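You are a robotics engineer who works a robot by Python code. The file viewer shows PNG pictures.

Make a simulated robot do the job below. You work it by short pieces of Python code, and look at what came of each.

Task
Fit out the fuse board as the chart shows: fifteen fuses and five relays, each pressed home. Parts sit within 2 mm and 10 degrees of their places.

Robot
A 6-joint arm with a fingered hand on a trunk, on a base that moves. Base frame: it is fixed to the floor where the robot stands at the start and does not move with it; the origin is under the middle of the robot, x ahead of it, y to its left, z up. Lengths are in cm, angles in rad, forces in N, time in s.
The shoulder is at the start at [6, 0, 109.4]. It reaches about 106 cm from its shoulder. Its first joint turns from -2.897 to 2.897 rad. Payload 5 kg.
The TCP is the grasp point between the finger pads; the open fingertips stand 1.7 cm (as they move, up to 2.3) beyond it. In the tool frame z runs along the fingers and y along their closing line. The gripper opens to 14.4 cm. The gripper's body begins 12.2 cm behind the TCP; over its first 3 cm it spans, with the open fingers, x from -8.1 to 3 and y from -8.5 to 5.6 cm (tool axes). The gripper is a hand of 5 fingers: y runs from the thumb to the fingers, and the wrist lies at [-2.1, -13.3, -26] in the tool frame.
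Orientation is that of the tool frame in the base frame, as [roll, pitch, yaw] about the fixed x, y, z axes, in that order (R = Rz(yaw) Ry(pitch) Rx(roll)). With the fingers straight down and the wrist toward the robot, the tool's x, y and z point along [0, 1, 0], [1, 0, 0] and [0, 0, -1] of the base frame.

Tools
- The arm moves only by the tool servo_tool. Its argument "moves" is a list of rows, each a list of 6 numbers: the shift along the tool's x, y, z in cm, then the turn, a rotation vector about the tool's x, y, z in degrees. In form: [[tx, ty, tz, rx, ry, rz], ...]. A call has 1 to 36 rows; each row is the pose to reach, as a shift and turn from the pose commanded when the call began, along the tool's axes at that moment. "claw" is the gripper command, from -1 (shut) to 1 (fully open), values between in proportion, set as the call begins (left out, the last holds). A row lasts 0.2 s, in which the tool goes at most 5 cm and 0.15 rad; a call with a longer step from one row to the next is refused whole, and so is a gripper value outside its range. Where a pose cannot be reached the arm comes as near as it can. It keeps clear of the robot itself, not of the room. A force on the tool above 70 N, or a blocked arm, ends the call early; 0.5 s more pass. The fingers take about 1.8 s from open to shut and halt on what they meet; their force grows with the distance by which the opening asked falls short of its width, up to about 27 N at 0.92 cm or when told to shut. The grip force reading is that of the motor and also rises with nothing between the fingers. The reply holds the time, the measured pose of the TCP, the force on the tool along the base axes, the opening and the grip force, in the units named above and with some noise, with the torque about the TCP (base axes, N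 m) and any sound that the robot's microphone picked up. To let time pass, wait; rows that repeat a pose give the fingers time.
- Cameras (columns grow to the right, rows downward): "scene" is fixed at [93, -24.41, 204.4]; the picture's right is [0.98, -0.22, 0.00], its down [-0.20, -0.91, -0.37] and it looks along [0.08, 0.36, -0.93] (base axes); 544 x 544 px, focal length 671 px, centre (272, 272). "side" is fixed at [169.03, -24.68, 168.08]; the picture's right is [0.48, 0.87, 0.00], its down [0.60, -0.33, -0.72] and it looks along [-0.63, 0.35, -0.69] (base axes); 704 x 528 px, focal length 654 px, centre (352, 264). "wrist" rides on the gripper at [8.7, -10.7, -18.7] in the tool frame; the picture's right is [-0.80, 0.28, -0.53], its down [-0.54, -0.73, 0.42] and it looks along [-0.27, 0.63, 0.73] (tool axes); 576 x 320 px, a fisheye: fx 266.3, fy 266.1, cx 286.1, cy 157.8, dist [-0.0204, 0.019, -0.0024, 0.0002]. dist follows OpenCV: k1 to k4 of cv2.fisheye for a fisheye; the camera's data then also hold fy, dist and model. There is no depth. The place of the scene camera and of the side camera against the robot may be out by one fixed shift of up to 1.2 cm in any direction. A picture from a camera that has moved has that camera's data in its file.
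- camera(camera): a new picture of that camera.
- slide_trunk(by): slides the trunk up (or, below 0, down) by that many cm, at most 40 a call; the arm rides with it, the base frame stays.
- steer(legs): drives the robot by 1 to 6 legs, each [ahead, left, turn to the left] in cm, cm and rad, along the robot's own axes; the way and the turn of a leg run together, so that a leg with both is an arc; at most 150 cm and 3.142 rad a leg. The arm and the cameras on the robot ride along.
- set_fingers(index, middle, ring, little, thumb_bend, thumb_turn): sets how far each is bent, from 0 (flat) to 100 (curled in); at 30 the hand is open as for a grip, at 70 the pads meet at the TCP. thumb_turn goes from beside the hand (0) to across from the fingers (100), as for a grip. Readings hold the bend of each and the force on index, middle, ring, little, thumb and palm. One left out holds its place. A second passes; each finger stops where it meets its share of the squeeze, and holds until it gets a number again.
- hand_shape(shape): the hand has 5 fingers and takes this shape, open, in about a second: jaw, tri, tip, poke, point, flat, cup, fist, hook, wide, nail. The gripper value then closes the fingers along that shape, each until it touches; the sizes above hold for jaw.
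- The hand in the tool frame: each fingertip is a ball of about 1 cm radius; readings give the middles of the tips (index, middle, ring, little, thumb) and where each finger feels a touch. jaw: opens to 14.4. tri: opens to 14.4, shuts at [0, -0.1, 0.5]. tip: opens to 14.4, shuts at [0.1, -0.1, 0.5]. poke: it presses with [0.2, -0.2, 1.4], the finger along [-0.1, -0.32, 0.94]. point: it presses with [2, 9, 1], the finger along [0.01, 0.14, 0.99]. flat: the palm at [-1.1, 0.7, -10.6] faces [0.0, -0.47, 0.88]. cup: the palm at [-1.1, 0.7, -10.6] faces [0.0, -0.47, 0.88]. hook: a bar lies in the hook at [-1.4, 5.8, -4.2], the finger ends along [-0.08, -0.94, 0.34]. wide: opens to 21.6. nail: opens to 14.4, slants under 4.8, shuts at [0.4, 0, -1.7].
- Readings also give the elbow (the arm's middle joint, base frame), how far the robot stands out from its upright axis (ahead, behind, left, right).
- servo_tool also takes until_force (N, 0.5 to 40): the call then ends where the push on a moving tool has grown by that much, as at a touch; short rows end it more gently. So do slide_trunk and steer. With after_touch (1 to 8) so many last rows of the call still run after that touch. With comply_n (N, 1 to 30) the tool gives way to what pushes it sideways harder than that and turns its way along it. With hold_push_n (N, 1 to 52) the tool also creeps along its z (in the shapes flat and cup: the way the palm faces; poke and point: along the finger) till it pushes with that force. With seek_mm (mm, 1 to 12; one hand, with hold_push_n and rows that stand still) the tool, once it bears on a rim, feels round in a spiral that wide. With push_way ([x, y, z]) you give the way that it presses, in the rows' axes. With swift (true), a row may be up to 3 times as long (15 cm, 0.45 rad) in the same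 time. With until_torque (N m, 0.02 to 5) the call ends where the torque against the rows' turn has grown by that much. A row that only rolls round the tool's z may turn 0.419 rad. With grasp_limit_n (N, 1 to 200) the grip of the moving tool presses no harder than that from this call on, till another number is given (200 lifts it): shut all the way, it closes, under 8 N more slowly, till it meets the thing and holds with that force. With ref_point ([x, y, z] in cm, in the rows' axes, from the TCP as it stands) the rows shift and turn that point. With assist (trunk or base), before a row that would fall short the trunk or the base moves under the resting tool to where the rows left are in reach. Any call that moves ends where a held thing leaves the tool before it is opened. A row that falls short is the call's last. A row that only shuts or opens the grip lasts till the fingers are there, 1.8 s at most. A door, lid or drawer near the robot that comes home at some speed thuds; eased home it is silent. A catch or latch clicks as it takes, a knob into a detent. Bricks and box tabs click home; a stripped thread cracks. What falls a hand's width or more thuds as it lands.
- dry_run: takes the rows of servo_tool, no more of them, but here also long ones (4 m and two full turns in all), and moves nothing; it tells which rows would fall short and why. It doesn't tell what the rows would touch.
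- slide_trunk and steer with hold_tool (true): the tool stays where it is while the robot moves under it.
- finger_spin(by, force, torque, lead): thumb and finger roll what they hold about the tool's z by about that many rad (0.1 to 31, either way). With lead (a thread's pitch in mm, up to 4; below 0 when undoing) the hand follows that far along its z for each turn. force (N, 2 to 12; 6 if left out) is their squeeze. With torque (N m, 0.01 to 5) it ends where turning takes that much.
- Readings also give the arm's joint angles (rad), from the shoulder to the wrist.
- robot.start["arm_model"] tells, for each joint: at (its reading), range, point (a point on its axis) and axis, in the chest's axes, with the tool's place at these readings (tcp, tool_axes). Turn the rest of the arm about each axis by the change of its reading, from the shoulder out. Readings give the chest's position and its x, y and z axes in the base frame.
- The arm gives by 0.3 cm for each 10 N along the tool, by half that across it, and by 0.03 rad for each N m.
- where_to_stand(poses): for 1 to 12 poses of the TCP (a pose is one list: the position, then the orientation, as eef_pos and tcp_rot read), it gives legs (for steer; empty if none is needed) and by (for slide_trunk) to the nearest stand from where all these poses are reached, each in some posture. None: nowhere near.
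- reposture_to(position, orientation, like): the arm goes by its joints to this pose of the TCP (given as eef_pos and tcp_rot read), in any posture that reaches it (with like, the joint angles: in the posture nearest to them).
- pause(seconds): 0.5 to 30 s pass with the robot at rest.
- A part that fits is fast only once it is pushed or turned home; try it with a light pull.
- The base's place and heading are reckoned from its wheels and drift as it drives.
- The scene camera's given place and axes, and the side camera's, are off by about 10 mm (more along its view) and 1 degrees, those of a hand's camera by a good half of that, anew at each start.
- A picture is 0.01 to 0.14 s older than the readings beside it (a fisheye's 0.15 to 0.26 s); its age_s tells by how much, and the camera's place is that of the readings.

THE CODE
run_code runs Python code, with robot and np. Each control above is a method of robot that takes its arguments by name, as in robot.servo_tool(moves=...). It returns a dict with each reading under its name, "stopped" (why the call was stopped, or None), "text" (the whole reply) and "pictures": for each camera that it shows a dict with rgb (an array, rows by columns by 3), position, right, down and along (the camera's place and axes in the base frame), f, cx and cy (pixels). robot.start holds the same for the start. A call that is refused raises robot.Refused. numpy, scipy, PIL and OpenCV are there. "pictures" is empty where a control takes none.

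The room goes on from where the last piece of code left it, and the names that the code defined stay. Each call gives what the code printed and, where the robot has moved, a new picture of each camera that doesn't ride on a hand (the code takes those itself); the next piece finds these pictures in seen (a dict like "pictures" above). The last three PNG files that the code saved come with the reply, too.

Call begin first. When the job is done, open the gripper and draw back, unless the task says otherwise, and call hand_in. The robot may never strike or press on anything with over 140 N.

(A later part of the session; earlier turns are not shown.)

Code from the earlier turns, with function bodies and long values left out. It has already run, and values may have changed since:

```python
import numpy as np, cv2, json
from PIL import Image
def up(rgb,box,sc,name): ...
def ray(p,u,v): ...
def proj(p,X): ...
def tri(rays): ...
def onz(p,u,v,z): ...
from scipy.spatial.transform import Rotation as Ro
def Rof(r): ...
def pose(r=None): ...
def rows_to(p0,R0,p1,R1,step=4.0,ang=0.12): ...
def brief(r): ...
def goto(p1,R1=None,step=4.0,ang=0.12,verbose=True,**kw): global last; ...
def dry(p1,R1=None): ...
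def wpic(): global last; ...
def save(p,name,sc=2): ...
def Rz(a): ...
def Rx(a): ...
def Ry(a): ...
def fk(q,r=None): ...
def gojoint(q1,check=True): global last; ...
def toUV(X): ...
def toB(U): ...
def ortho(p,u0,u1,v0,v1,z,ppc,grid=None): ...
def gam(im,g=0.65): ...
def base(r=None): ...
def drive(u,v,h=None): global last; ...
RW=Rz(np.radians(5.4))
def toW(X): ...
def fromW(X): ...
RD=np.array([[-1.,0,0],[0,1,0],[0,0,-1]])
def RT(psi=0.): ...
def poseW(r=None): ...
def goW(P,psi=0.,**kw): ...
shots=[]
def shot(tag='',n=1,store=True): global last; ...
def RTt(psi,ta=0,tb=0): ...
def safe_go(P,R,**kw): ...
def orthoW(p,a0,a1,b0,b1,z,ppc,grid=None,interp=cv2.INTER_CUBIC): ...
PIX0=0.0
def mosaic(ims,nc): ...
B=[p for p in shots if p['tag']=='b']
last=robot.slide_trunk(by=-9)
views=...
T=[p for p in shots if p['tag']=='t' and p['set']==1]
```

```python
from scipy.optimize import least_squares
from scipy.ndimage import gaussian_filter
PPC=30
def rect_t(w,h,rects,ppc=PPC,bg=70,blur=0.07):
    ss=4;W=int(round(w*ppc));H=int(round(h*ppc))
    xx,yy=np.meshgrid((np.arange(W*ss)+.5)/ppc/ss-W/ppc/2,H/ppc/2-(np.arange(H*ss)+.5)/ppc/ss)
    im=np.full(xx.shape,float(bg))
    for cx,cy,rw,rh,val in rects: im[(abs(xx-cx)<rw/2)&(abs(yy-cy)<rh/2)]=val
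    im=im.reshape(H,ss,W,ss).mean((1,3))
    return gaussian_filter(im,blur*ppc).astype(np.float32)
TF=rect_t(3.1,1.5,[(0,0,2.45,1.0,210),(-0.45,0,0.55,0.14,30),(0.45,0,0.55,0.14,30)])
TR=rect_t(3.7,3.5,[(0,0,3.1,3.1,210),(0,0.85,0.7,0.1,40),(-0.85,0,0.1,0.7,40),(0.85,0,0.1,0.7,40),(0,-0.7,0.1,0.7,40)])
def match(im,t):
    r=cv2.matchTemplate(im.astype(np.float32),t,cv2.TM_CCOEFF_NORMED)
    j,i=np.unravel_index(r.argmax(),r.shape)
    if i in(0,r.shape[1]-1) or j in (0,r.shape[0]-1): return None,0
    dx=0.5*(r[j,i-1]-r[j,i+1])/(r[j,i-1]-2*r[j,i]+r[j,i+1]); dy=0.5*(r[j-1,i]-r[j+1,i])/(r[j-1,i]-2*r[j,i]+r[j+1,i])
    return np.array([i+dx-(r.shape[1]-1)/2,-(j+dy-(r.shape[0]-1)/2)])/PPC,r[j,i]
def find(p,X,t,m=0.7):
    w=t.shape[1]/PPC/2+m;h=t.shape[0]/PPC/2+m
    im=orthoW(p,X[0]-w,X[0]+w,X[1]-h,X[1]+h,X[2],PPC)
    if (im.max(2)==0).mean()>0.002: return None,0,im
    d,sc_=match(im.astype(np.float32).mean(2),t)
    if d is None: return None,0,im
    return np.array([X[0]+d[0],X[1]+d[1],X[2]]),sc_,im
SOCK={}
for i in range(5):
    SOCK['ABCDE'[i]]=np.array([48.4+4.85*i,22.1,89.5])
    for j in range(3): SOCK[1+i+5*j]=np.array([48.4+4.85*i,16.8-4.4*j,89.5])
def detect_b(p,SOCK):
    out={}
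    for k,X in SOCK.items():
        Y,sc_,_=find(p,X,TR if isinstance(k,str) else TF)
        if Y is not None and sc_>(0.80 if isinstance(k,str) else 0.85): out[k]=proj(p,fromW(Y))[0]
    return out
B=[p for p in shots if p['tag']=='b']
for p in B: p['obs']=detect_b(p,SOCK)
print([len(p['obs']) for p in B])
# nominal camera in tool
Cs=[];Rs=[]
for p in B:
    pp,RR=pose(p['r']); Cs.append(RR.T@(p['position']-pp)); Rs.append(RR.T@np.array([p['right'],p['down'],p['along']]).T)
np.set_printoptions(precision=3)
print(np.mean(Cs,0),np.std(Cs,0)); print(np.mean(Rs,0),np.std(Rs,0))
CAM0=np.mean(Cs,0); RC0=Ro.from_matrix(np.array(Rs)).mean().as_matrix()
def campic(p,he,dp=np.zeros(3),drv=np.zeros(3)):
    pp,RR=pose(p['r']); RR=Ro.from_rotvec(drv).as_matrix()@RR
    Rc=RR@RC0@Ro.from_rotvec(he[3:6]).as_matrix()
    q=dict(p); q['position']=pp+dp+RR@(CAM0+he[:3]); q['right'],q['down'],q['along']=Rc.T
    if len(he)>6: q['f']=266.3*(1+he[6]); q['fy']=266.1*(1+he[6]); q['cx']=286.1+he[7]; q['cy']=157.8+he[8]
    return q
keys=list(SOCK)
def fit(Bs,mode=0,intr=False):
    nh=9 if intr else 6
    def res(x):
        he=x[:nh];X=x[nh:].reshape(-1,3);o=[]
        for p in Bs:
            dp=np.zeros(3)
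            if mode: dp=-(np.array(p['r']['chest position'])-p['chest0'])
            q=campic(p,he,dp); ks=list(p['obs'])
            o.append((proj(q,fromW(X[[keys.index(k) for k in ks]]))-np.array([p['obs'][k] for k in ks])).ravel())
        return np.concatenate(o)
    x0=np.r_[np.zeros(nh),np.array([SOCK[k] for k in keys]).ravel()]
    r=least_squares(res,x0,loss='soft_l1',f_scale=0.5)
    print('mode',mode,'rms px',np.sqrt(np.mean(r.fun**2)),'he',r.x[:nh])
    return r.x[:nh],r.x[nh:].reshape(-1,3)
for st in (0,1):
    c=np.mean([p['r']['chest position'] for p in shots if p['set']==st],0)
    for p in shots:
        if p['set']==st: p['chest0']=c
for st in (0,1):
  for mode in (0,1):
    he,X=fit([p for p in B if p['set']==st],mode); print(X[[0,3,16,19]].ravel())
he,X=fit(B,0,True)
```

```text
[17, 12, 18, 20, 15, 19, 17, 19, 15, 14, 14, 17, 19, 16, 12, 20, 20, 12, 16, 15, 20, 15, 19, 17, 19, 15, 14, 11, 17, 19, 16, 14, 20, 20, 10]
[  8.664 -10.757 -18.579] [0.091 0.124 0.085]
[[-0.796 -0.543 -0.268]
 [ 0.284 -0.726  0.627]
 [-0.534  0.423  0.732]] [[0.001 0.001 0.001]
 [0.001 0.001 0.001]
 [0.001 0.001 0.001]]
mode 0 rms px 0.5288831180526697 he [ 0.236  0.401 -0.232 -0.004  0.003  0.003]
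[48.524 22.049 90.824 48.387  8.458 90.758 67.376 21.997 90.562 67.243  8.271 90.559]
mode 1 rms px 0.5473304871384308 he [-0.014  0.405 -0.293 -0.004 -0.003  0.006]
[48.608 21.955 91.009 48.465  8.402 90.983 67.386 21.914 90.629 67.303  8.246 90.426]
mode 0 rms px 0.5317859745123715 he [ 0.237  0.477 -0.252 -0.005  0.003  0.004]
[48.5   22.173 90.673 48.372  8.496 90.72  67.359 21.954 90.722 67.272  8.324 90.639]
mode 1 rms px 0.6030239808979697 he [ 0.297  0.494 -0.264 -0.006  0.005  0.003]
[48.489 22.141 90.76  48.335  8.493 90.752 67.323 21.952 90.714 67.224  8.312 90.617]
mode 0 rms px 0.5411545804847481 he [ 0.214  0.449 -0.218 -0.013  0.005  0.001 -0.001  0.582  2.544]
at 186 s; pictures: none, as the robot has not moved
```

```python
def campic(p,he,dp=np.zeros(3),drv=np.zeros(3)):
    Rc0=np.array([p['right'],p['down'],p['along']]).T if 'raw' not in p else p['raw'][1]
    pos=np.array(p['position']) if 'raw' not in p else p['raw'][0]
    RR=Rc0@RC0.T
    Rc=Rc0@Ro.from_rotvec(he[3:6]).as_matrix()
    q=dict(p); q['raw']=(pos,Rc0); q['position']=pos+dp+RR@he[:3]; q['right'],q['down'],q['along']=Rc.T
    if len(he)>6: q['f']=266.3*(1+he[6]); q['fy']=266.1*(1+he[6]); q['cx']=286.1+he[7]; q['cy']=157.8+he[8]
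    return q
for st in (0,1):
  for mode in (0,1):
    he,X=fit([p for p in B if p['set']==st],mode); print(X[[0,3,16,19]].ravel())
he,X=fit(B,0,True)
for p in shots[-34:]:
    r=p['r'];pp,RR=pose(r); Rc=np.array([p['right'],p['down'],p['along']]).T; Rt=Rc@RC0.T
    pc=p['position']-Rt@np.array([8.7,-10.7,-18.7])
    pf,Rf,_=fk(r['joint angles'],r)
    print(r['clock'],'eef-cam',toW(pp)-toW(pc),'eef-fk',toW(pp)-toW(pf),'chest',toW(r['chest position'])-toW(p['chest0']), np.degrees(Ro.from_matrix(RR@Rt.T).as_rotvec()))
```

```text
mode 0 rms px 0.4809769737957785 he [ 0.393  0.522 -0.065 -0.008  0.009 -0.002]
[48.699 22.051 90.732 48.552  8.512 90.676 67.391 21.898 90.798 67.24   8.327 90.88 ]
mode 1 rms px 0.5771945655609905 he [ 0.209  0.606 -0.088 -0.01   0.004 -0.001]
[48.799 21.942 90.915 48.64   8.487 90.889 67.379 21.791 90.883 67.289  8.304 90.755]
mode 0 rms px 0.44500450503552813 he [ 0.303  0.311  0.23   0.001  0.007 -0.006]
[48.576 21.987 90.428 48.545  8.418 90.327 67.315 21.956 90.514 67.252  8.378 90.564]
mode 1 rms px 0.4894758166579523 he [ 0.354  0.318  0.174  0.     0.008 -0.006]
[48.545 21.963 90.532 48.496  8.407 90.404 67.261 21.948 90.555 67.222  8.373 90.529]
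mode 0 rms px 0.5064528323423915 he [ 0.336  0.313 -0.086 -0.005  0.012 -0.005  0.008  1.966  0.395]
116.2 eef-cam [ 0.066 -0.026  0.045] eef-fk [ 0.092  0.04  -0.128] chest [-0.109 -0.069  0.132] [ 0.019 -0.029 -0.   ]
118.9 eef-cam [0.112 0.083 0.257] eef-fk [ 0.108  0.139 -0.103] chest [-0.101 -0.09   0.132] [ 0.005 -0.024 -0.027]
121.2 eef-cam [-0.084  0.084  0.222] eef-fk [-0.044  0.102 -0.159] chest [-0.09  -0.081  0.132] [ 0.013 -0.009  0.141]
126.8 eef-cam [-0.084  0.114  0.089] eef-fk [ 0.014  0.111 -0.131] chest [-0.001  0.018 -0.033] [ 0.097 -0.007  0.065]
128.4 eef-cam [0.043 0.048 0.128] eef-fk [ 0.001  0.067 -0.026] chest [ 0.02   0.026 -0.033] [-0.008 -0.158 -0.035]
129.8 eef-cam [-0.265  0.063 -0.069] eef-fk [-0.098  0.031 -0.053] chest [ 0.008  0.007 -0.033] [-0.063  0.169 -0.124]
131.5 eef-cam [ 0.026 -0.167  0.187] eef-fk [-0.054 -0.077 -0.072] chest [ 0.03   0.025 -0.033] [ 0.038  0.01  -0.057]
133.0 eef-cam [0.029 0.039 0.215] eef-fk [-0.009  0.034 -0.004] chest [ 0.019  0.016 -0.033] [ 0.144 -0.017  0.17 ]
135.3 eef-cam [-0.053  0.153  0.12 ] eef-fk [-0.044  0.21   0.025] chest [ 0.02   0.026 -0.033] [-0.001 -0.007  0.015]
136.7 eef-cam [-0.171  0.057  0.1  ] eef-fk [-0.07   0.011 -0.043] chest [ 0.03   0.025 -0.033] [-0.068 -0.083 -0.012]
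139.2 eef-cam [0.048 0.045 0.149] eef-fk [ 0.045  0.077 -0.065] chest [ 0.01   0.027 -0.033] [-0.005 -0.084 -0.027]
141.3 eef-cam [ 0.012 -0.066  0.192] eef-fk [-0.017  0.031 -0.114] chest [ 0.022  0.046 -0.033] [-0.002  0.058 -0.037]
143.2 eef-cam [-0.114 -0.     0.102] eef-fk [-0.007  0.025  0.091] chest [ 0.003  0.057 -0.103] [-0.191 -0.151 -0.013]
145.2 eef-cam [-0.158  0.111  0.277] eef-fk [-0.073  0.071  0.095] chest [-0.006  0.068 -0.103] [-0.238  0.072 -0.009]
147.7 eef-cam [-0.089  0.184  0.022] eef-fk [ 0.122  0.09  -0.003] chest [ 0.002  0.047 -0.103] [-0.127 -0.063 -0.031]
150.9 eef-cam [-0.224 -0.074  0.107] eef-fk [-0.235  0.045 -0.142] chest [0.08  0.02  0.057] [-0.14   0.045 -0.   ]
152.9 eef-cam [-0.132  0.059  0.096] eef-fk [-0.108  0.032 -0.141] chest [0.07  0.021 0.057] [-0.079 -0.092  0.061]
154.8 eef-cam [-0.017  0.001  0.13 ] eef-fk [-0.075  0.067 -0.173] chest [0.06  0.022 0.057] [-0.049 -0.043  0.087]
157.6 eef-cam [0.055 0.144 0.122] eef-fk [-0.06   0.095 -0.034] chest [0.07  0.021 0.057] [-0.093  0.09   0.005]
159.9 eef-cam [-0.033 -0.013  0.249] eef-fk [-0.003 -0.033 -0.153] chest [0.08  0.02  0.057] [0.069 0.001 0.094]
161.7 eef-cam [-0.038 -0.092  0.094] eef-fk [-0.087 -0.082 -0.167] chest [0.059 0.012 0.057] [0.047 0.172 0.106]
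163.2 eef-cam [0.031 0.029 0.165] eef-fk [-0.082  0.053 -0.126] chest [0.03  0.025 0.057] [ 0.005 -0.092  0.095]
164.5 eef-cam [-0.027  0.11   0.107] eef-fk [-0.056  0.265 -0.095] chest [-0.011 -0.092  0.077] [ 0.036  0.061 -0.117]
165.8 eef-cam [-0.035  0.082  0.06 ] eef-fk [-0.017  0.125 -0.124] chest [-0.011 -0.092  0.077] [-0.058  0.079 -0.047]
167.2 eef-cam [-0.108  0.091  0.045] eef-fk [-0.124  0.159 -0.114] chest [-0.03  -0.08   0.077] [ 0.129  0.009 -0.044]
168.7 eef-cam [ 0.134 -0.037  0.086] eef-fk [ 0.002  0.114 -0.15 ] chest [-0.041 -0.089  0.077] [ 0.005 -0.033 -0.072]
170.8 eef-cam [-0.007  0.037  0.007] eef-fk [-0.01   0.121 -0.182] chest [-0.04  -0.079  0.077] [-0.127 -0.085 -0.133]
172.8 eef-cam [-0.149  0.056  0.108] eef-fk [-0.057  0.171 -0.179] chest [-0.029 -0.07   0.077] [ 0.059  0.024 -0.103]
174.7 eef-cam [-0.107  0.042  0.043] eef-fk [-0.015  0.172 -0.067] chest [-0.09   0.026 -0.043] [0.068 0.037 0.051]
177.6 eef-cam [0.008 0.186 0.18 ] eef-fk [ 0.059  0.177 -0.016] chest [-0.073 -0.006 -0.043] [ 0.069  0.051 -0.09 ]
180.1 eef-cam [0.136 0.057 0.253] eef-fk [0.075 0.126 0.059] chest [-0.073 -0.006 -0.043] [ 0.003 -0.056  0.032]
182.0 eef-cam [0.003 0.082 0.142] eef-fk [ 0.086  0.086 -0.132] chest [-0.084 -0.015 -0.043] [ 0.097 -0.147 -0.026]
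184.7 eef-cam [-0.027 -0.098  0.056] eef-fk [ 0.02  -0.046 -0.029] chest [-0.074 -0.016 -0.043] [-0.088  0.028 -0.058]
186.2 eef-cam [0.042 0.039 0.055] eef-fk [ 0.052  0.067 -0.153] chest [-0.053 -0.008 -0.043] [-0.027  0.07   0.047]
at 186 s; pictures: none, as the robot has not moved
```

```python
S1=[p for p in shots if p['set']==1]
CH={'chest position':np.mean([p['r']['chest position'] for p in S1],0),'chest axes':Ro.from_matrix(np.array([np.array(p['r']['chest axes']).T for p in S1])).mean().as_matrix().T}
print(CH, np.std([p['r']['chest axes'] for p in S1],0)*1000)
CAMN=np.array([8.7,-10.7,-18.7])
def toolpose(p,src):
    r=p['r']
    if src=='eef': return pose(r)
    if src=='fk': return fk(r['joint angles'],CH)[:2]
    if src=='fkc': return fk(r['joint angles'],r)[:2]
    if src=='cam':
        pos,Rc=p['raw'] if 'raw' in p else (np.array(p['position']),np.array([p['right'],p['down'],p['along']]).T)
        Rt=Rc@RC0.T; return pos-Rt@CAM0,Rt
    L=[toolpose(p,x) for x in src]
    return np.mean([l[0] for l in L],0),Ro.from_matrix(np.array([l[1] for l in L])).mean().as_matrix()
def mkcam(p,pp,RR,he):
    Rc=RR@RC0@Ro.from_rotvec(he[3:6]).as_matrix()
    q=dict(p)
    if 'raw' not in q: q['raw']=(np.array(p['position']),np.array([p['right'],p['down'],p['along']]).T)
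    q['position']=pp+RR@(CAM0+he[:3]); q['right'],q['down'],q['along']=Rc.T
    if len(he)>6: q['f']=266.3*(1+he[6]); q['fy']=266.1*(1+he[6]); q['cx']=286.1+he[7]; q['cy']=157.8+he[8]
    return q
def fit(Bs,src,intr=False):
    nh=9 if intr else 6
    TP=[toolpose(p,src) for p in Bs]
    def res(x):
        he=x[:nh];X=x[nh:].reshape(-1,3);o=[]
        for p,tp in zip(Bs,TP):
            q=mkcam(p,*tp,he); ks=list(p['obs'])
            o.append((proj(q,fromW(X[[keys.index(k) for k in ks]]))-np.array([p['obs'][k] for k in ks])).ravel())
        return np.concatenate(o)
    x0=np.r_[np.zeros(nh),np.array([SOCK[k] for k in keys]).ravel()]
    r=least_squares(res,x0,loss='soft_l1',f_scale=0.5)
    X=r.x[nh:].reshape(-1,3)
    print(src,'rms px %.3f'%np.sqrt(np.mean(r.fun**2)),'he',r.x[:nh],X[[0,3,16,19]].ravel())
    return r.x[:nh],X
B1=[p for p in B if p['set']==1]
for src in ['eef','cam','fk','fkc',('eef','cam'),('eef','cam','fk')]:
    he,X=fit(B1,src)
he,X=fit(B1,'fk',True)
```

```text
{'chest position': array([109.532, -35.507,  90.423]), 'chest axes': array([[-0.079,  0.997, -0.001],
       [-0.997, -0.079, -0.   ],
       [-0.   ,  0.001,  1.   ]])} [[0.037 0.    0.199]
 [0.    0.037 0.404]
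 [0.402 0.225 0.   ]]
eef rms px 0.532 he [ 0.237  0.477 -0.252 -0.005  0.003  0.004] [48.5   22.173 90.673 48.372  8.496 90.72  67.359 21.954 90.722 67.272  8.324 90.639]
cam rms px 0.445 he [ 0.303  0.311  0.23   0.001  0.007 -0.006] [48.576 21.987 90.428 48.545  8.418 90.327 67.315 21.956 90.514 67.252  8.378 90.564]
fk rms px 0.328 he [ 0.328  0.541 -0.251 -0.008  0.003 -0.003] [48.534 22.021 90.756 48.444  8.375 90.813 67.365 21.888 90.81  67.297  8.241 90.727]
fkc rms px 0.387 he [ 0.267  0.524 -0.242 -0.008  0.001 -0.002] [48.545 22.062 90.659 48.461  8.38  90.729 67.413 21.898 90.771 67.328  8.243 90.745]
('eef', 'cam') rms px 0.303 he [ 0.255  0.419  0.003 -0.002  0.004 -0.003] [48.533 22.059 90.545 48.473  8.439 90.525 67.319 21.964 90.612 67.275  8.37  90.573]
('eef', 'cam', 'fk') rms px 0.261 he [ 0.281  0.464 -0.067 -0.004  0.004 -0.003] [48.534 22.047 90.602 48.466  8.421 90.614 67.331 21.933 90.671 67.28   8.326 90.616]
fk rms px 0.325 he [ 0.319  0.584 -0.089 -0.009  0.001 -0.003 -0.006 -1.195  0.663] [48.528 22.021 90.766 48.447  8.375 90.82  67.372 21.894 90.806 67.305  8.236 90.72 ]
at 186 s; pictures: none, as the robot has not moved
```

```python
SRC=('eef','cam','fk','fk')
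HE,X=fit(B1,SRC)
for k,x in zip(keys,X): print(k,x)
def cal(p,src=None):
    return mkcam(p,*toolpose(p,src or SRC),HE)
Tc=[cal(p) for p in T]
def meanortho(Ps,*a): 
    ims=np.array([orthoW(p,*a) for p in Ps]).astype(float); ims[ims.max(3)==0]=np.nan
    return np.nan_to_num(np.nanmedian(ims,0)).astype(np.uint8)
Image.fromarray(np.vstack([meanortho(Tc,9,39,6,16,z,40) for z in (88.4,88.8,89.2,89.6)])).save('a.png')
Image.fromarray(np.vstack([meanortho(Tc,9,39,18,25,z,40) for z in (88,90,90.4,90.8,91.2)])).save('b.png')
```

```text
('eef', 'cam', 'fk', 'fk') rms px 0.259 he [ 0.293  0.486 -0.108 -0.005  0.004 -0.003] [48.534 22.042 90.636 48.461  8.411 90.661 67.338 21.919 90.703 67.283  8.305 90.641]
A [48.534 22.042 90.636]
1 [48.506 16.817 90.665]
6 [48.483 12.617 90.66 ]
11 [48.461  8.411 90.661]
B [53.233 21.998 90.675]
2 [53.201 16.79  90.668]
7 [53.18  12.585 90.684]
12 [53.159  8.376 90.685]
C [57.93  21.961 90.709]
3 [57.908 16.761 90.678]
8 [57.88  12.558 90.675]
13 [57.849  8.344 90.679]
D [62.626 21.931 90.719]
4 [62.61  16.736 90.667]
9 [62.589 12.531 90.651]
14 [62.569  8.323 90.653]
E [67.338 21.919 90.703]
5 [67.328 16.712 90.653]
10 [67.287 12.509 90.69 ]
15 [67.283  8.305 90.641]
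at 186 s; pictures: a.png, b.png
```

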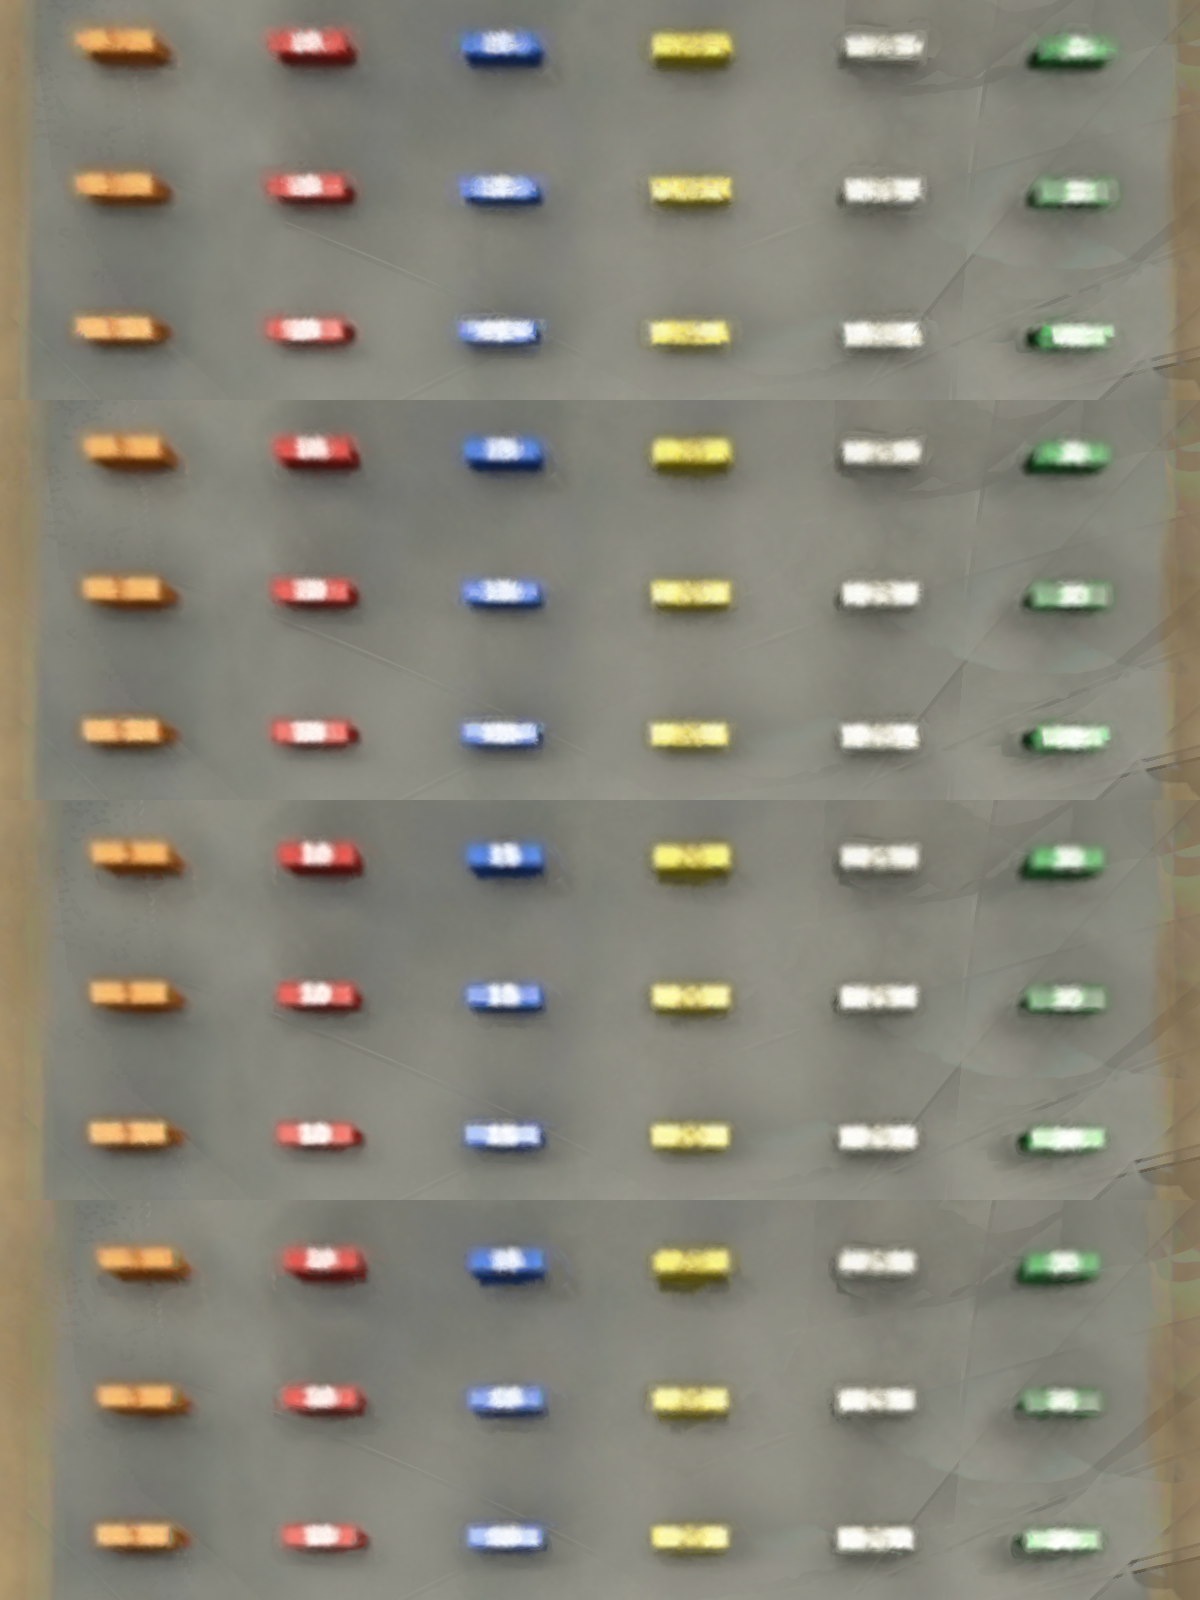

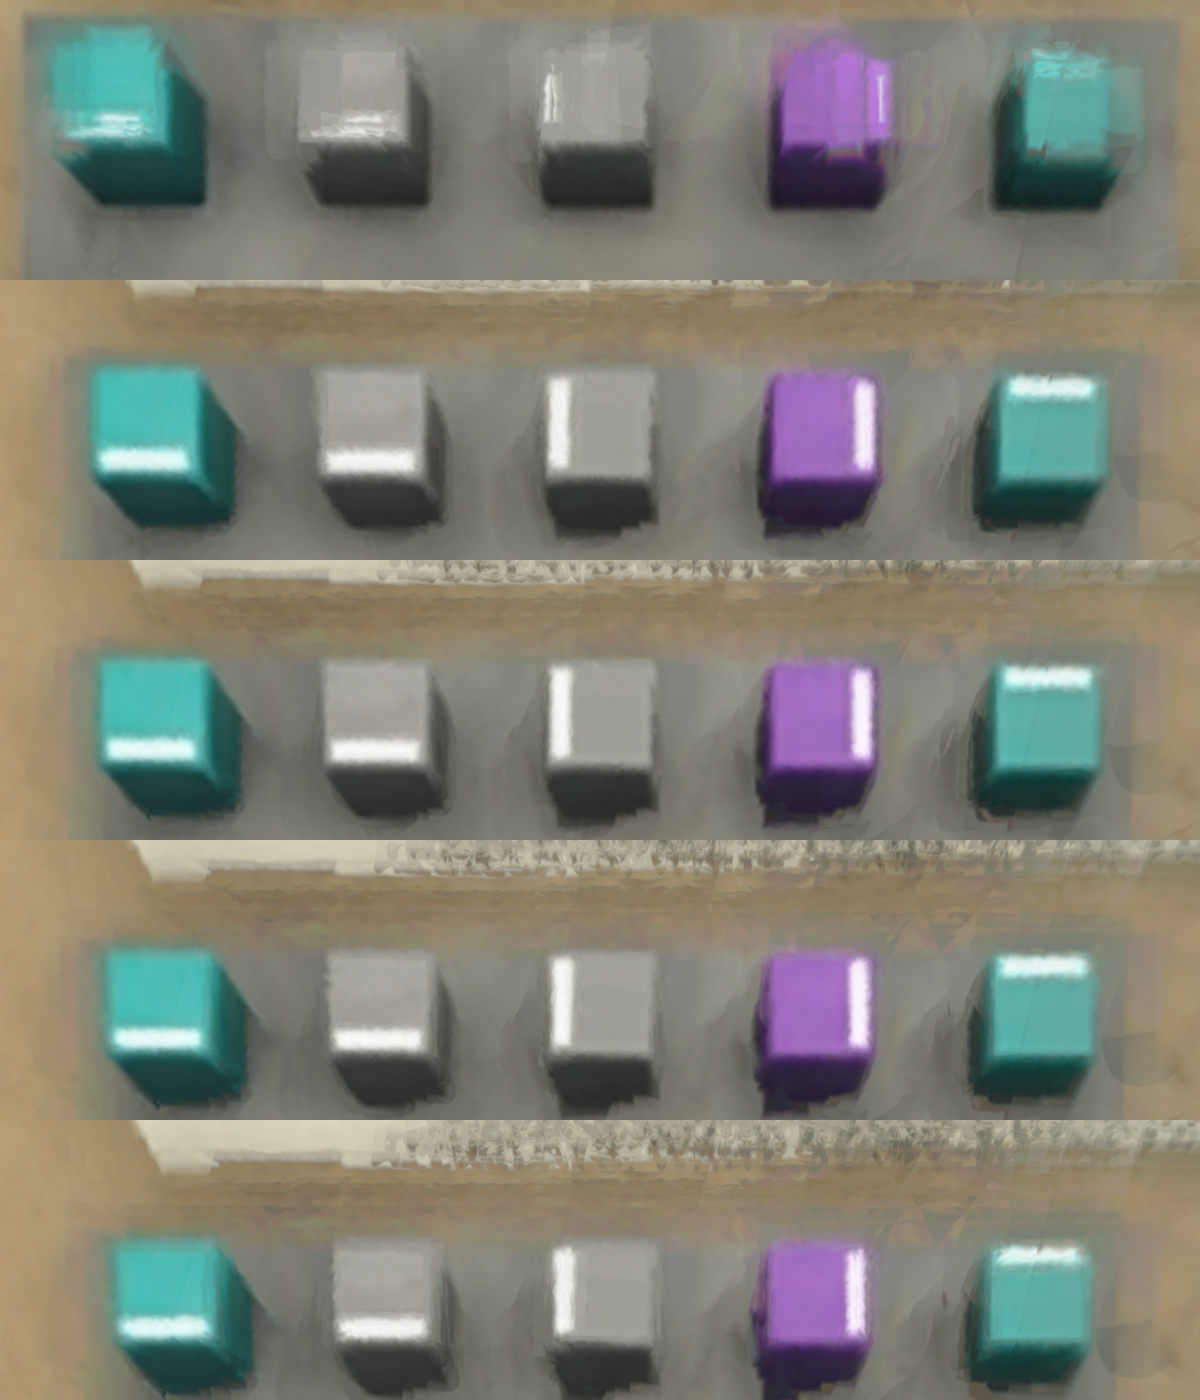

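```python
def gridfit(pts,ij):
    # similarity with separate pitches
    def f(x): 
        c,s_=np.cos(x[2]),np.sin(x[2]); L=ij*np.array([x[3],x[4]])
        return np.c_[x[0]+c*L[:,0]-s_*L[:,1],x[1]+s_*L[:,0]+c*L[:,1]]
    r=least_squares(lambda x:(f(x)-pts[:,:2]).ravel(),[pts[0,0],pts[0,1],0,4.7,4],loss='soft_l1',f_scale=0.03)
    print('grid',r.x,'deg',np.degrees(r.x[2]),'res',np.abs(r.fun).max()); return r.x,f(r.x)
fk_=[k for k in keys if not isinstance(k,str)]
gx,G=gridfit(np.array([X[keys.index(k)] for k in fk_]),np.array([[(k-1)%5,-((k-1)//5)] for k in fk_],float))
ZS=90.67; YB=np.degrees(gx[2])
for k,g in zip(fk_,G): SOCK[k]=np.array([g[0],g[1],ZS])
for i,k in enumerate('ABCDE'): SOCK[k]=SOCK[i+1]+Rz(gx[2])@np.array([0,5.2,0]); print(k,SOCK[k]-X[keys.index(k)])
def find2(p,X,t,m=0.6,ch='max'):
    w=t.shape[1]/PPC/2+m;h=t.shape[0]/PPC/2+m
    im=orthoW(p,X[0]-w,X[0]+w,X[1]-h,X[1]+h,X[2],PPC)
    if (im.max(2)==0).mean()>0.002: return None,0,im
    g=im.astype(np.float32); g=g.max(2) if ch=='max' else g.min(2)
    d,sc_=match(g,t)
    if d is None: return None,0,im
    return np.array([X[0]+d[0],X[1]+d[1],X[2]]),sc_,im
def triW(Ps,X0,t,thr=0.8,ch='max'):
    X0=np.array(X0,float)
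    for it in range(2):
        R=[]
        for p in Ps:
            Y,sc_,_=find2(p,X0,t,ch=ch)
            if Y is not None and sc_>thr:
                d=fromW(Y)-p['position']; R.append((p['position'],d/np.linalg.norm(d)))
        if len(R)<3: return X0,0,[]
        Xb,e=tri(R); R=[r for r,ee in zip(R,e) if ee<max(0.1,2.5*np.median(e))]; Xb,e=tri(R); X0=toW(Xb)
    return X0,len(R),np.mean(e)
TT=rect_t(2.7,1.2,[(0,0,1.9,0.55,220)],bg=120)
TRAY={}
for i in range(6):
    for j in range(3):
        TRAY[i,j],n,e=triW(Tc,[12.1+4.7*i,14.6-3.5*j,89.0],TT); print(i,j,TRAY[i,j],n,e)
tx,TG=gridfit(np.array(list(TRAY.values())),np.array([[i,-j] for i,j in TRAY],float))
TSh=rect_t(2.6,1.0,[(0,0,2.2,0.5,240)],bg=120); TSv=TSh.T.copy()
for i,(c,t) in enumerate([([12.8,20.3],TSh),([18.4,20.2],TSh),([23.0,21.1],TSv),([30.5,21.1],TSv),([35.2,22.0],TSh)]):
    print(i,triW(Tc,c+[90.5],t,ch='min'))
```

```text
grid [48.502 16.817 -0.006  4.704  4.206] deg -0.3220228064299083 res 0.013620790129401428
A [-0.003 -0.025  0.034]
B [ 0.001 -0.008 -0.005]
C [ 0.009  0.002 -0.039]
D [ 0.017  0.006 -0.049]
E [ 0.009 -0.008 -0.033]
0 0 [12.176 14.774 89.045] 10 0.040999999999999995
0 1 [12.169 11.241 89.095] 10 0.047
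0 2 [12.155  7.72  89.156] 8 0.05
1 0 [16.9   14.675 89.229] 13 0.04846153846153847
1 1 [16.873 11.186 89.199] 12 0.05000000000000001
1 2 [16.852  7.685 89.193] 12 0.05083333333333334
2 0 [21.61  14.62  89.282] 13 0.04461538461538462
2 1 [21.586 11.126 89.295] 13 0.04923076923076924
2 2 [21.552  7.648 89.226] 11 0.045454545454545456
3 0 [26.298 14.594 89.275] 12 0.04083333333333333
3 1 [26.278 11.091 89.307] 13 0.04384615384615384
3 2 [26.261  7.611 89.299] 10 0.049
4 0 [30.988 14.56  89.311] 10 0.039999999999999994
4 1 [30.963 11.073 89.312] 10 0.044
4 2 [30.941  7.567 89.328] 8 0.037500000000000006
5 0 [35.713 14.561 89.258] 0 []
5 1 [35.69  11.064 89.211] 5 0.038
5 2 [35.634  7.548 89.518] 4 0.0425
grid [12.2   14.717 -0.008  4.701  3.498] deg -0.4404711252439692 res 0.05749808434216064
0 (array([12.797, 20.264, 90.434]), 12, np.float64(0.04833333333333334))
1 (array([18.399, 20.216, 90.482]), 13, np.float64(0.04461538461538462))
2 (array([23.065, 21.066, 90.604]), 12, np.float64(0.043333333333333335))
3 (array([30.51 , 21.027, 90.626]), 10, np.float64(0.05))
4 (array([35.166, 21.985, 90.569]), 8, np.float64(0.042499999999999996))
at 186 s; pictures: none, as the robot has not moved
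```

```python
dP=np.mean([toolpose(p,'eef')[0]-toolpose(p,'fk')[0] for p in S1],0)
dR=Ro.from_matrix(np.array([toolpose(p,'fk')[1].T@toolpose(p,'eef')[1] for p in S1])).mean()
print(dP,np.degrees(dR.as_rotvec()), np.std([np.degrees(Ro.from_matrix(toolpose(p,'fk')[1].T@toolpose(p,'eef')[1]).as_rotvec()) for p in S1],0)); dR=dR.as_matrix()
def fk2(r):
    p,R,_=fk(r['joint angles'],CH); return p+dP,R@dR
def est(r=None):
    r=r or last
    p,R=fk2(r); pe,Re=pose(r)
    return 0.75*p+0.25*pe, Ro.from_matrix(np.array([R,Re])).mean(weights=[.75,.25]).as_matrix()
_tp=toolpose
def toolpose(p,src):
    if src=='fk2': return fk2(p['r'])
    if isinstance(src,str): return _tp(p,src)
    L=[toolpose(p,x) for x in src]
    return np.mean([l[0] for l in L],0),Ro.from_matrix(np.array([l[1] for l in L])).mean().as_matrix()
SRC=('eef','cam','fk2','fk2')
HE,X=fit(B1,SRC)
gx,G=gridfit(np.array([X[keys.index(k)] for k in fk_]),np.array([[(k-1)%5,-((k-1)//5)] for k in fk_],float))
ZS=np.mean(X[:,2]); YB=np.degrees(gx[2]); print(ZS)
for k,g in zip(fk_,G): SOCK[k]=np.array([g[0],g[1],ZS])
for i,k in enumerate('ABCDE'): SOCK[k]=SOCK[i+1]+Rz(gx[2])@np.array([0,5.2,0])
Tc=[cal(p) for p in T]
for i in range(6):
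    for j in range(3): TRAY[i,j],n,e=triW(Tc,[12.2+4.7*i,14.7-3.5*j-0.03*i,89.25],TT)
ks=[k for k in TRAY if 1<=k[0]<=4]
tx,TG=gridfit(np.array([TRAY[k] for k in ks]),np.array([[i,-j] for i,j in ks],float)); ZF=np.mean([TRAY[k][2] for k in ks]); print(ZF)
for i,(c,t) in enumerate([([12.8,20.3],TSh),([18.4,20.2],TSh),([23.0,21.1],TSv),([30.5,21.1],TSv),([35.2,22.0],TSh)]):
    print(i,triW(Tc,c+[90.5],t,ch='min'))
def claw(c,n=1,**kw):
    global last
    last=robot.servo_tool(moves=[[0]*6]*n,claw=float(c),**kw); return last
for c in [-0.4,-0.5,-0.6,-0.68,-0.75,-0.82,-0.9,-0.96]:
    claw(c,3); f=np.array(last['fingertips']); print(c,last['finger_gap'],last['bend'],f[0],f[4],'mid',(f[0]+f[4])/2,'d',f[0]-f[4])
```

```text
[-0.034  0.076 -0.085] [0.026 0.006 0.007] [0.093 0.099 0.071]
('eef', 'cam', 'fk2', 'fk2') rms px 0.259 he [ 0.294  0.482 -0.105 -0.005  0.004 -0.003] [48.521 22.081 90.593 48.448  8.451 90.618 67.325 21.959 90.661 67.27   8.345 90.598]
grid [48.488 16.856 -0.006  4.704  4.206] deg -0.32201896688779375 res 0.013620761537751491
90.63004051998281
grid [12.198 14.743 -0.008  4.697  3.492] deg -0.4464039790622344 res 0.014782885324645889
89.22888081388105
0 (array([12.784, 20.304, 90.391]), 12, np.float64(0.04833333333333334))
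1 (array([18.386, 20.256, 90.44 ]), 13, np.float64(0.04461538461538462))
2 (array([23.052, 21.105, 90.562]), 12, np.float64(0.043333333333333335))
3 (array([30.497, 21.067, 90.583]), 10, np.float64(0.05))
4 (array([35.153, 22.024, 90.526]), 8, np.float64(0.042499999999999996))
-0.4 4.11 [58.0, 93.0, 95.0, 96.0, 58.0, 100.0] [0.09 3.   0.62] [ 0.03 -3.31  0.44] mid [ 0.06  -0.155  0.53 ] d [0.06 6.31 0.18]
-0.5 3.4 [60.0, 93.0, 95.0, 96.0, 60.0, 100.0] [-0.02  2.77  0.59] [ 0.08 -2.86  0.37] mid [ 0.03  -0.045  0.48 ] d [-0.1   5.63  0.22]
-0.6 2.95 [62.0, 93.0, 95.0, 96.0, 62.0, 100.0] [0.02 2.35 0.5 ] [ 0.03 -2.59  0.37] mid [ 0.025 -0.12   0.435] d [-0.01  4.94  0.13]
-0.68 1.99 [63.0, 93.0, 95.0, 96.0, 65.0, 100.0] [0.14 2.18 0.46] [-0.06 -2.3   0.46] mid [ 0.04 -0.06  0.46] d [0.2  4.48 0.  ]
-0.75 1.64 [64.0, 93.0, 95.0, 96.0, 65.0, 100.0] [0.11 1.83 0.63] [ 0.05 -1.89  0.39] mid [ 0.08 -0.03  0.51] d [0.06 3.72 0.24]
-0.82 1.36 [65.0, 93.0, 95.0, 96.0, 66.0, 100.0] [0.11 1.73 0.52] [ 0.03 -1.77  0.46] mid [ 0.07 -0.02  0.49] d [0.08 3.5  0.06]
-0.9 0.87 [67.0, 93.0, 95.0, 96.0, 68.0, 100.0] [0.1  1.39 0.57] [ 0.01 -1.49  0.41] mid [ 0.055 -0.05   0.49 ] d [0.09 2.88 0.16]
-0.96 0.34 [68.0, 93.0, 95.0, 96.0, 69.0, 100.0] [0.22 1.13 0.66] [ 0.   -1.19  0.4 ] mid [ 0.11 -0.03  0.53] d [0.22 2.32 0.26]
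at 196 s; pictures: scene, side
```

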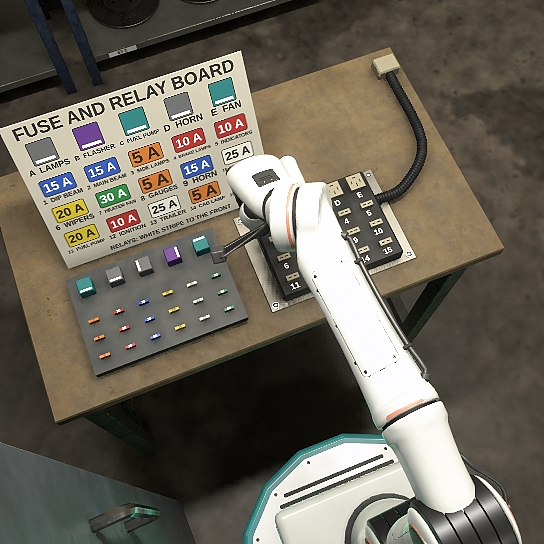

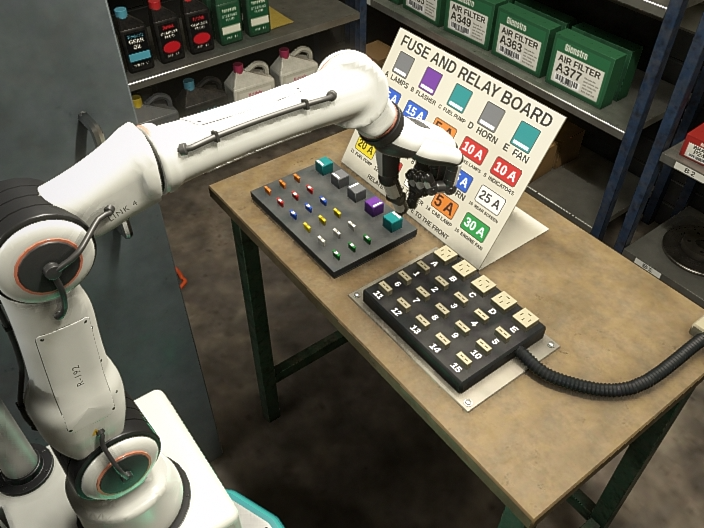

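```python
YT=-0.40
for i in range(6):
    for j in range(3): TRAY[i,j]=np.array([12.198,14.743,ZF])+Rz(np.radians(-0.43))@np.array([4.7*i,-3.495*j,0])
LOG=[]
def servo(rows,**kw):
    global last
    last=robot.servo_tool(moves=[list(map(float,r)) for r in rows],**kw); LOG.append({k:v for k,v in last.items() if k!='pictures'})
    snd=[l for l in last['text'].split('\n') if any(w in l.lower() for w in ('sound','click','thud','heard'))]
    if snd: print('   SOUND',snd)
    return last
def estW(r=None):
    p,R=est(r); return toW(p),np.degrees(Ro.from_matrix(RW.T@R@RD.T).as_rotvec())
def mv(P,R,step=4.0,ang=0.12,**kw):
    if np.isscalar(R): R=RT(R)
    p0,R0_=est()
    return servo(rows_to(p0,R0_,fromW(P),R,step,ang),**kw)
def err(P,R):
    if np.isscalar(R): R=RT(R)
    p0,R0_=est(); return np.array(P)-toW(p0),np.degrees(RW.T@Ro.from_matrix(R@R0_.T).as_rotvec())
def fine(P,R,tol=0.04,atol=0.25,n=4,v=False):
    for i in range(n):
        e,a=err(P,R)
        if v: print('  err',e,a)
        if np.abs(e).max()<tol and np.abs(a).max()<atol: break
        p0,R0_=est(); rows=rows_to(p0,R0_,fromW(P),RT(R) if np.isscalar(R) else R,3,0.1)
        servo(rows+[rows[-1]])
        if last['stopped']: print('STOP',last['stopped']); break
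    return err(P,R)
MID=np.array([0.08,-0.04,0.5])
def tcp_for(Pm,R,off=None):
    if np.isscalar(R): R=RT(R)
    return np.array(Pm)-RW.T@R@(MID if off is None else off)
claw(-0.75)
F=TRAY[2,2]
P_=tcp_for([F[0],F[1],91.5],YT)
mv(P_+[0,0,5],YT); mv(P_,YT); print(fine(P_,YT,v=True))
def mark(p,pts,box,sc,name=None,col=(0,255,255)):
    x0,y0,x1,y1=box
    im=cv2.resize(p['rgb'][y0:y1,x0:x1],None,fx=sc,fy=sc,interpolation=cv2.INTER_CUBIC)
    if len(pts):
      for u,v in proj(p,fromW(np.array(pts))):
        cv2.drawMarker(im,(int(round((u-x0+.5)*sc-.5)),int(round((v-y0+.5)*sc-.5))),col,cv2.MARKER_CROSS,8,1)
    if name: Image.fromarray(im).save(name)
    return im
def tipsW(r=None):
    r=r or last; p,R=est(r); f=np.array(r['fingertips'])[[0,4]]; return toW(p+f@R.T)
p=cal(shot('x',2,False))
mark(p,list(TRAY.values())+list(tipsW()),(200,160,340,300),7,'a.png');
```

```text
err [ 0.093 -0.132 -0.092] [-0.107 -0.242 -0.172]
  err [ 0.016 -0.004  0.006] [-0.017 -0.021  0.137]
(array([ 0.016, -0.004,  0.006]), array([-0.017, -0.021,  0.137]))
at 202 s; pictures: scene, side, a.png
```

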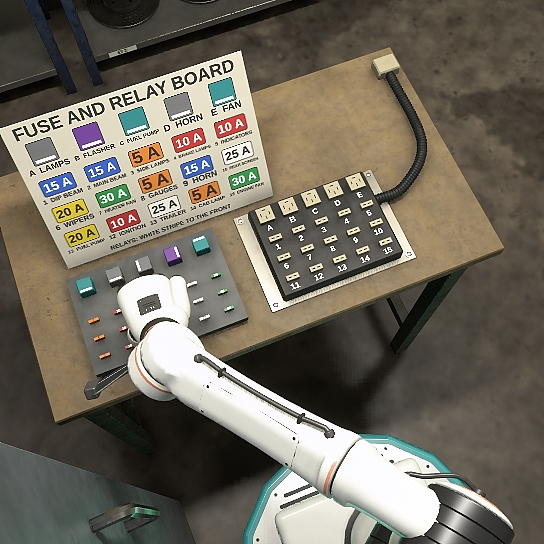

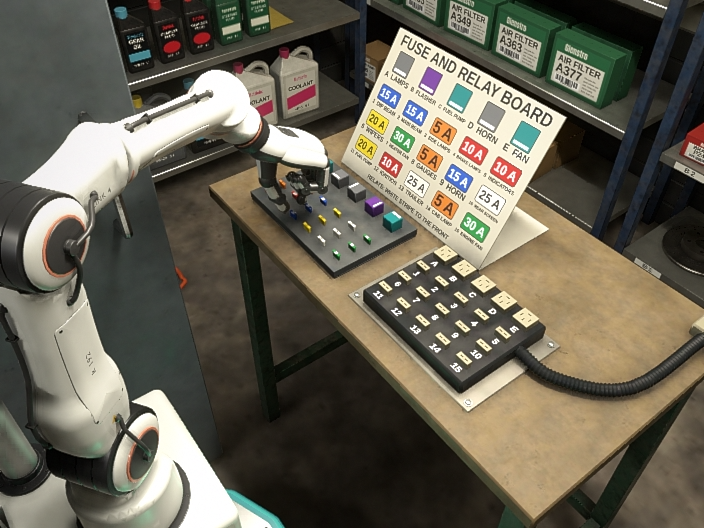

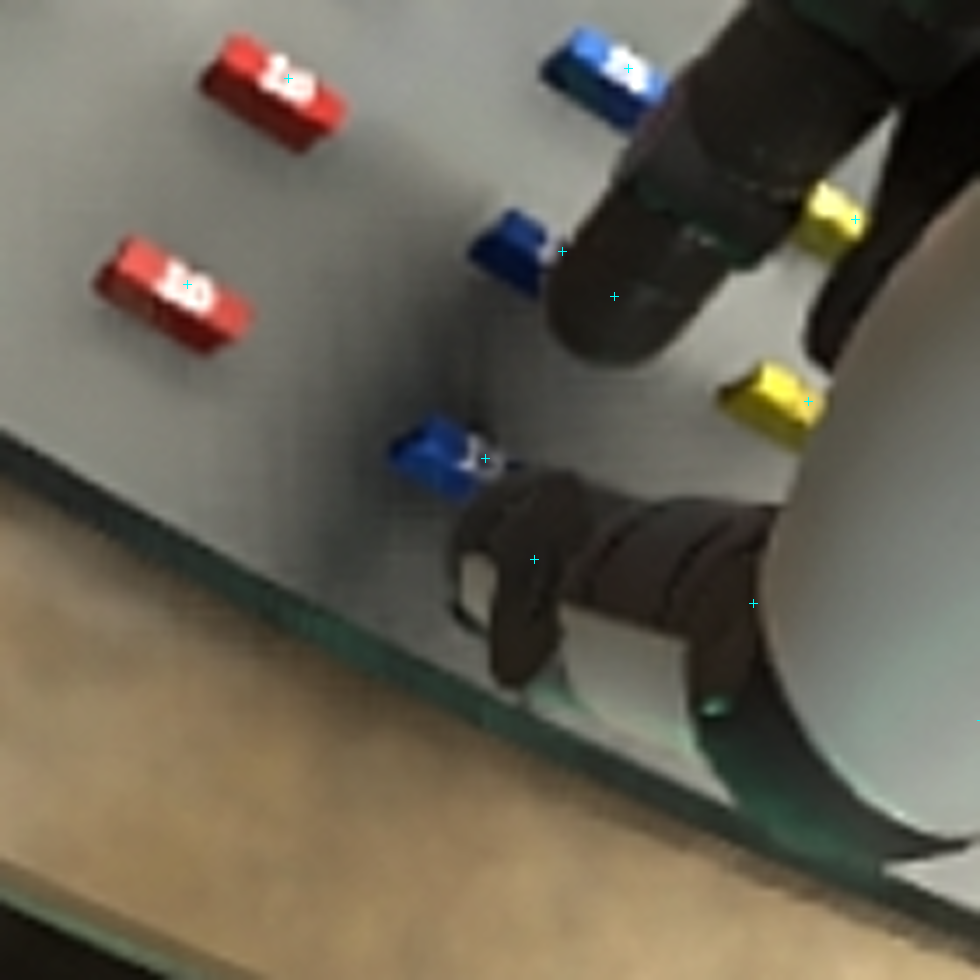

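```python
def down(dz,stepz=0.1,**kw):
    n=int(np.ceil(abs(dz)/stepz)); _,R=est(); d=R.T@np.array([0,0,-dz])
    return servo([np.r_[d*i/n,0,0,0] for i in range(1,n+1)],**kw)
down(1.8,0.3,until_force=3); print(brief(last),estW())
down(1.2,0.05,until_force=2); print(last['text']); print(estW(),tipsW())
p=cal(shot('x',2,False)); print(estW(), last['mean force'], last['finger forces'])
mark(p,list(TRAY.values())+list(tipsW()),(200,160,340,300),7,'a.png');
up(robot.camera(camera='side')['pictures']['side']['rgb'],(240,150,350,250),8,'b.png')
```

```text
t=203.4 p=[78.14, 16.01, 90.15] rot=[-3.141, -0.001, -3.055] F=[0.0, -0.1, 0.2] gap=1.81 gf=0.1 stop=None (array([21.679,  7.865, 90.104]), array([-0.031,  0.044, -0.576]))
clock: 206.2
eef_pos: [77.97, 15.96, 89.81]
tcp_rot: [3.14, -0.001, -3.055]
ft_force: [0.7, 0.3, -0.2]
wrist_torque: [-0.01, 0.02, 0.03]
finger_gap: 1.87
finger_force: 0.2
shape: tip
bend: [65.0, 93.0, 95.0, 96.0, 65.0, 100.0]
finger forces: [0.3, 0.0, 0.1, 0.0, 0.0, 0.0]
fingertips: [[0.08, 1.91, 0.65], [-1.18, -0.51, -6.7], [-3.52, -1.06, -7.74], [-5.17, -1.18, -8.8], [0.03, -2.04, 0.44]]
joint angles: [-0.627, -0.038, 0.0, 1.951, -0.768, 0.876, 0.7]
elbow: [107.37, -27.46, 125.78]
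joints allow a turn about the tool's z of: [2.094, -2.443]
trunk travel left (down, up): [-31.3, 27.7]
robot x, y, heading: [109.64, -35.51, 1.65]
stands out: [59.8, 31.9, 37.7, 31.9]
chest position: [109.37, -35.5, 90.41]
chest axes: [[-0.0791, 0.9969, -0.0005], [-0.9969, -0.0791, -0.001], [-0.0011, 0.0005, 1.0]]
stopped in row 11: the force on the tool changed by as much as was asked; the commanded pose now lies on the row's line, as far along as the tool got
(array([21.624,  7.864, 89.757]), array([ 0.048,  0.053, -0.509])) [[21.561  9.775 89.109]
 [21.576  5.825 89.315]]
(array([21.609,  7.886, 89.796]), array([ 0.083,  0.078, -0.509])) [0.16, -0.05, 0.07] [0.1, 0.0, 0.0, 0.0, 0.0, 0.1]
at 207 s; pictures: scene, side, a.png, b.png
```

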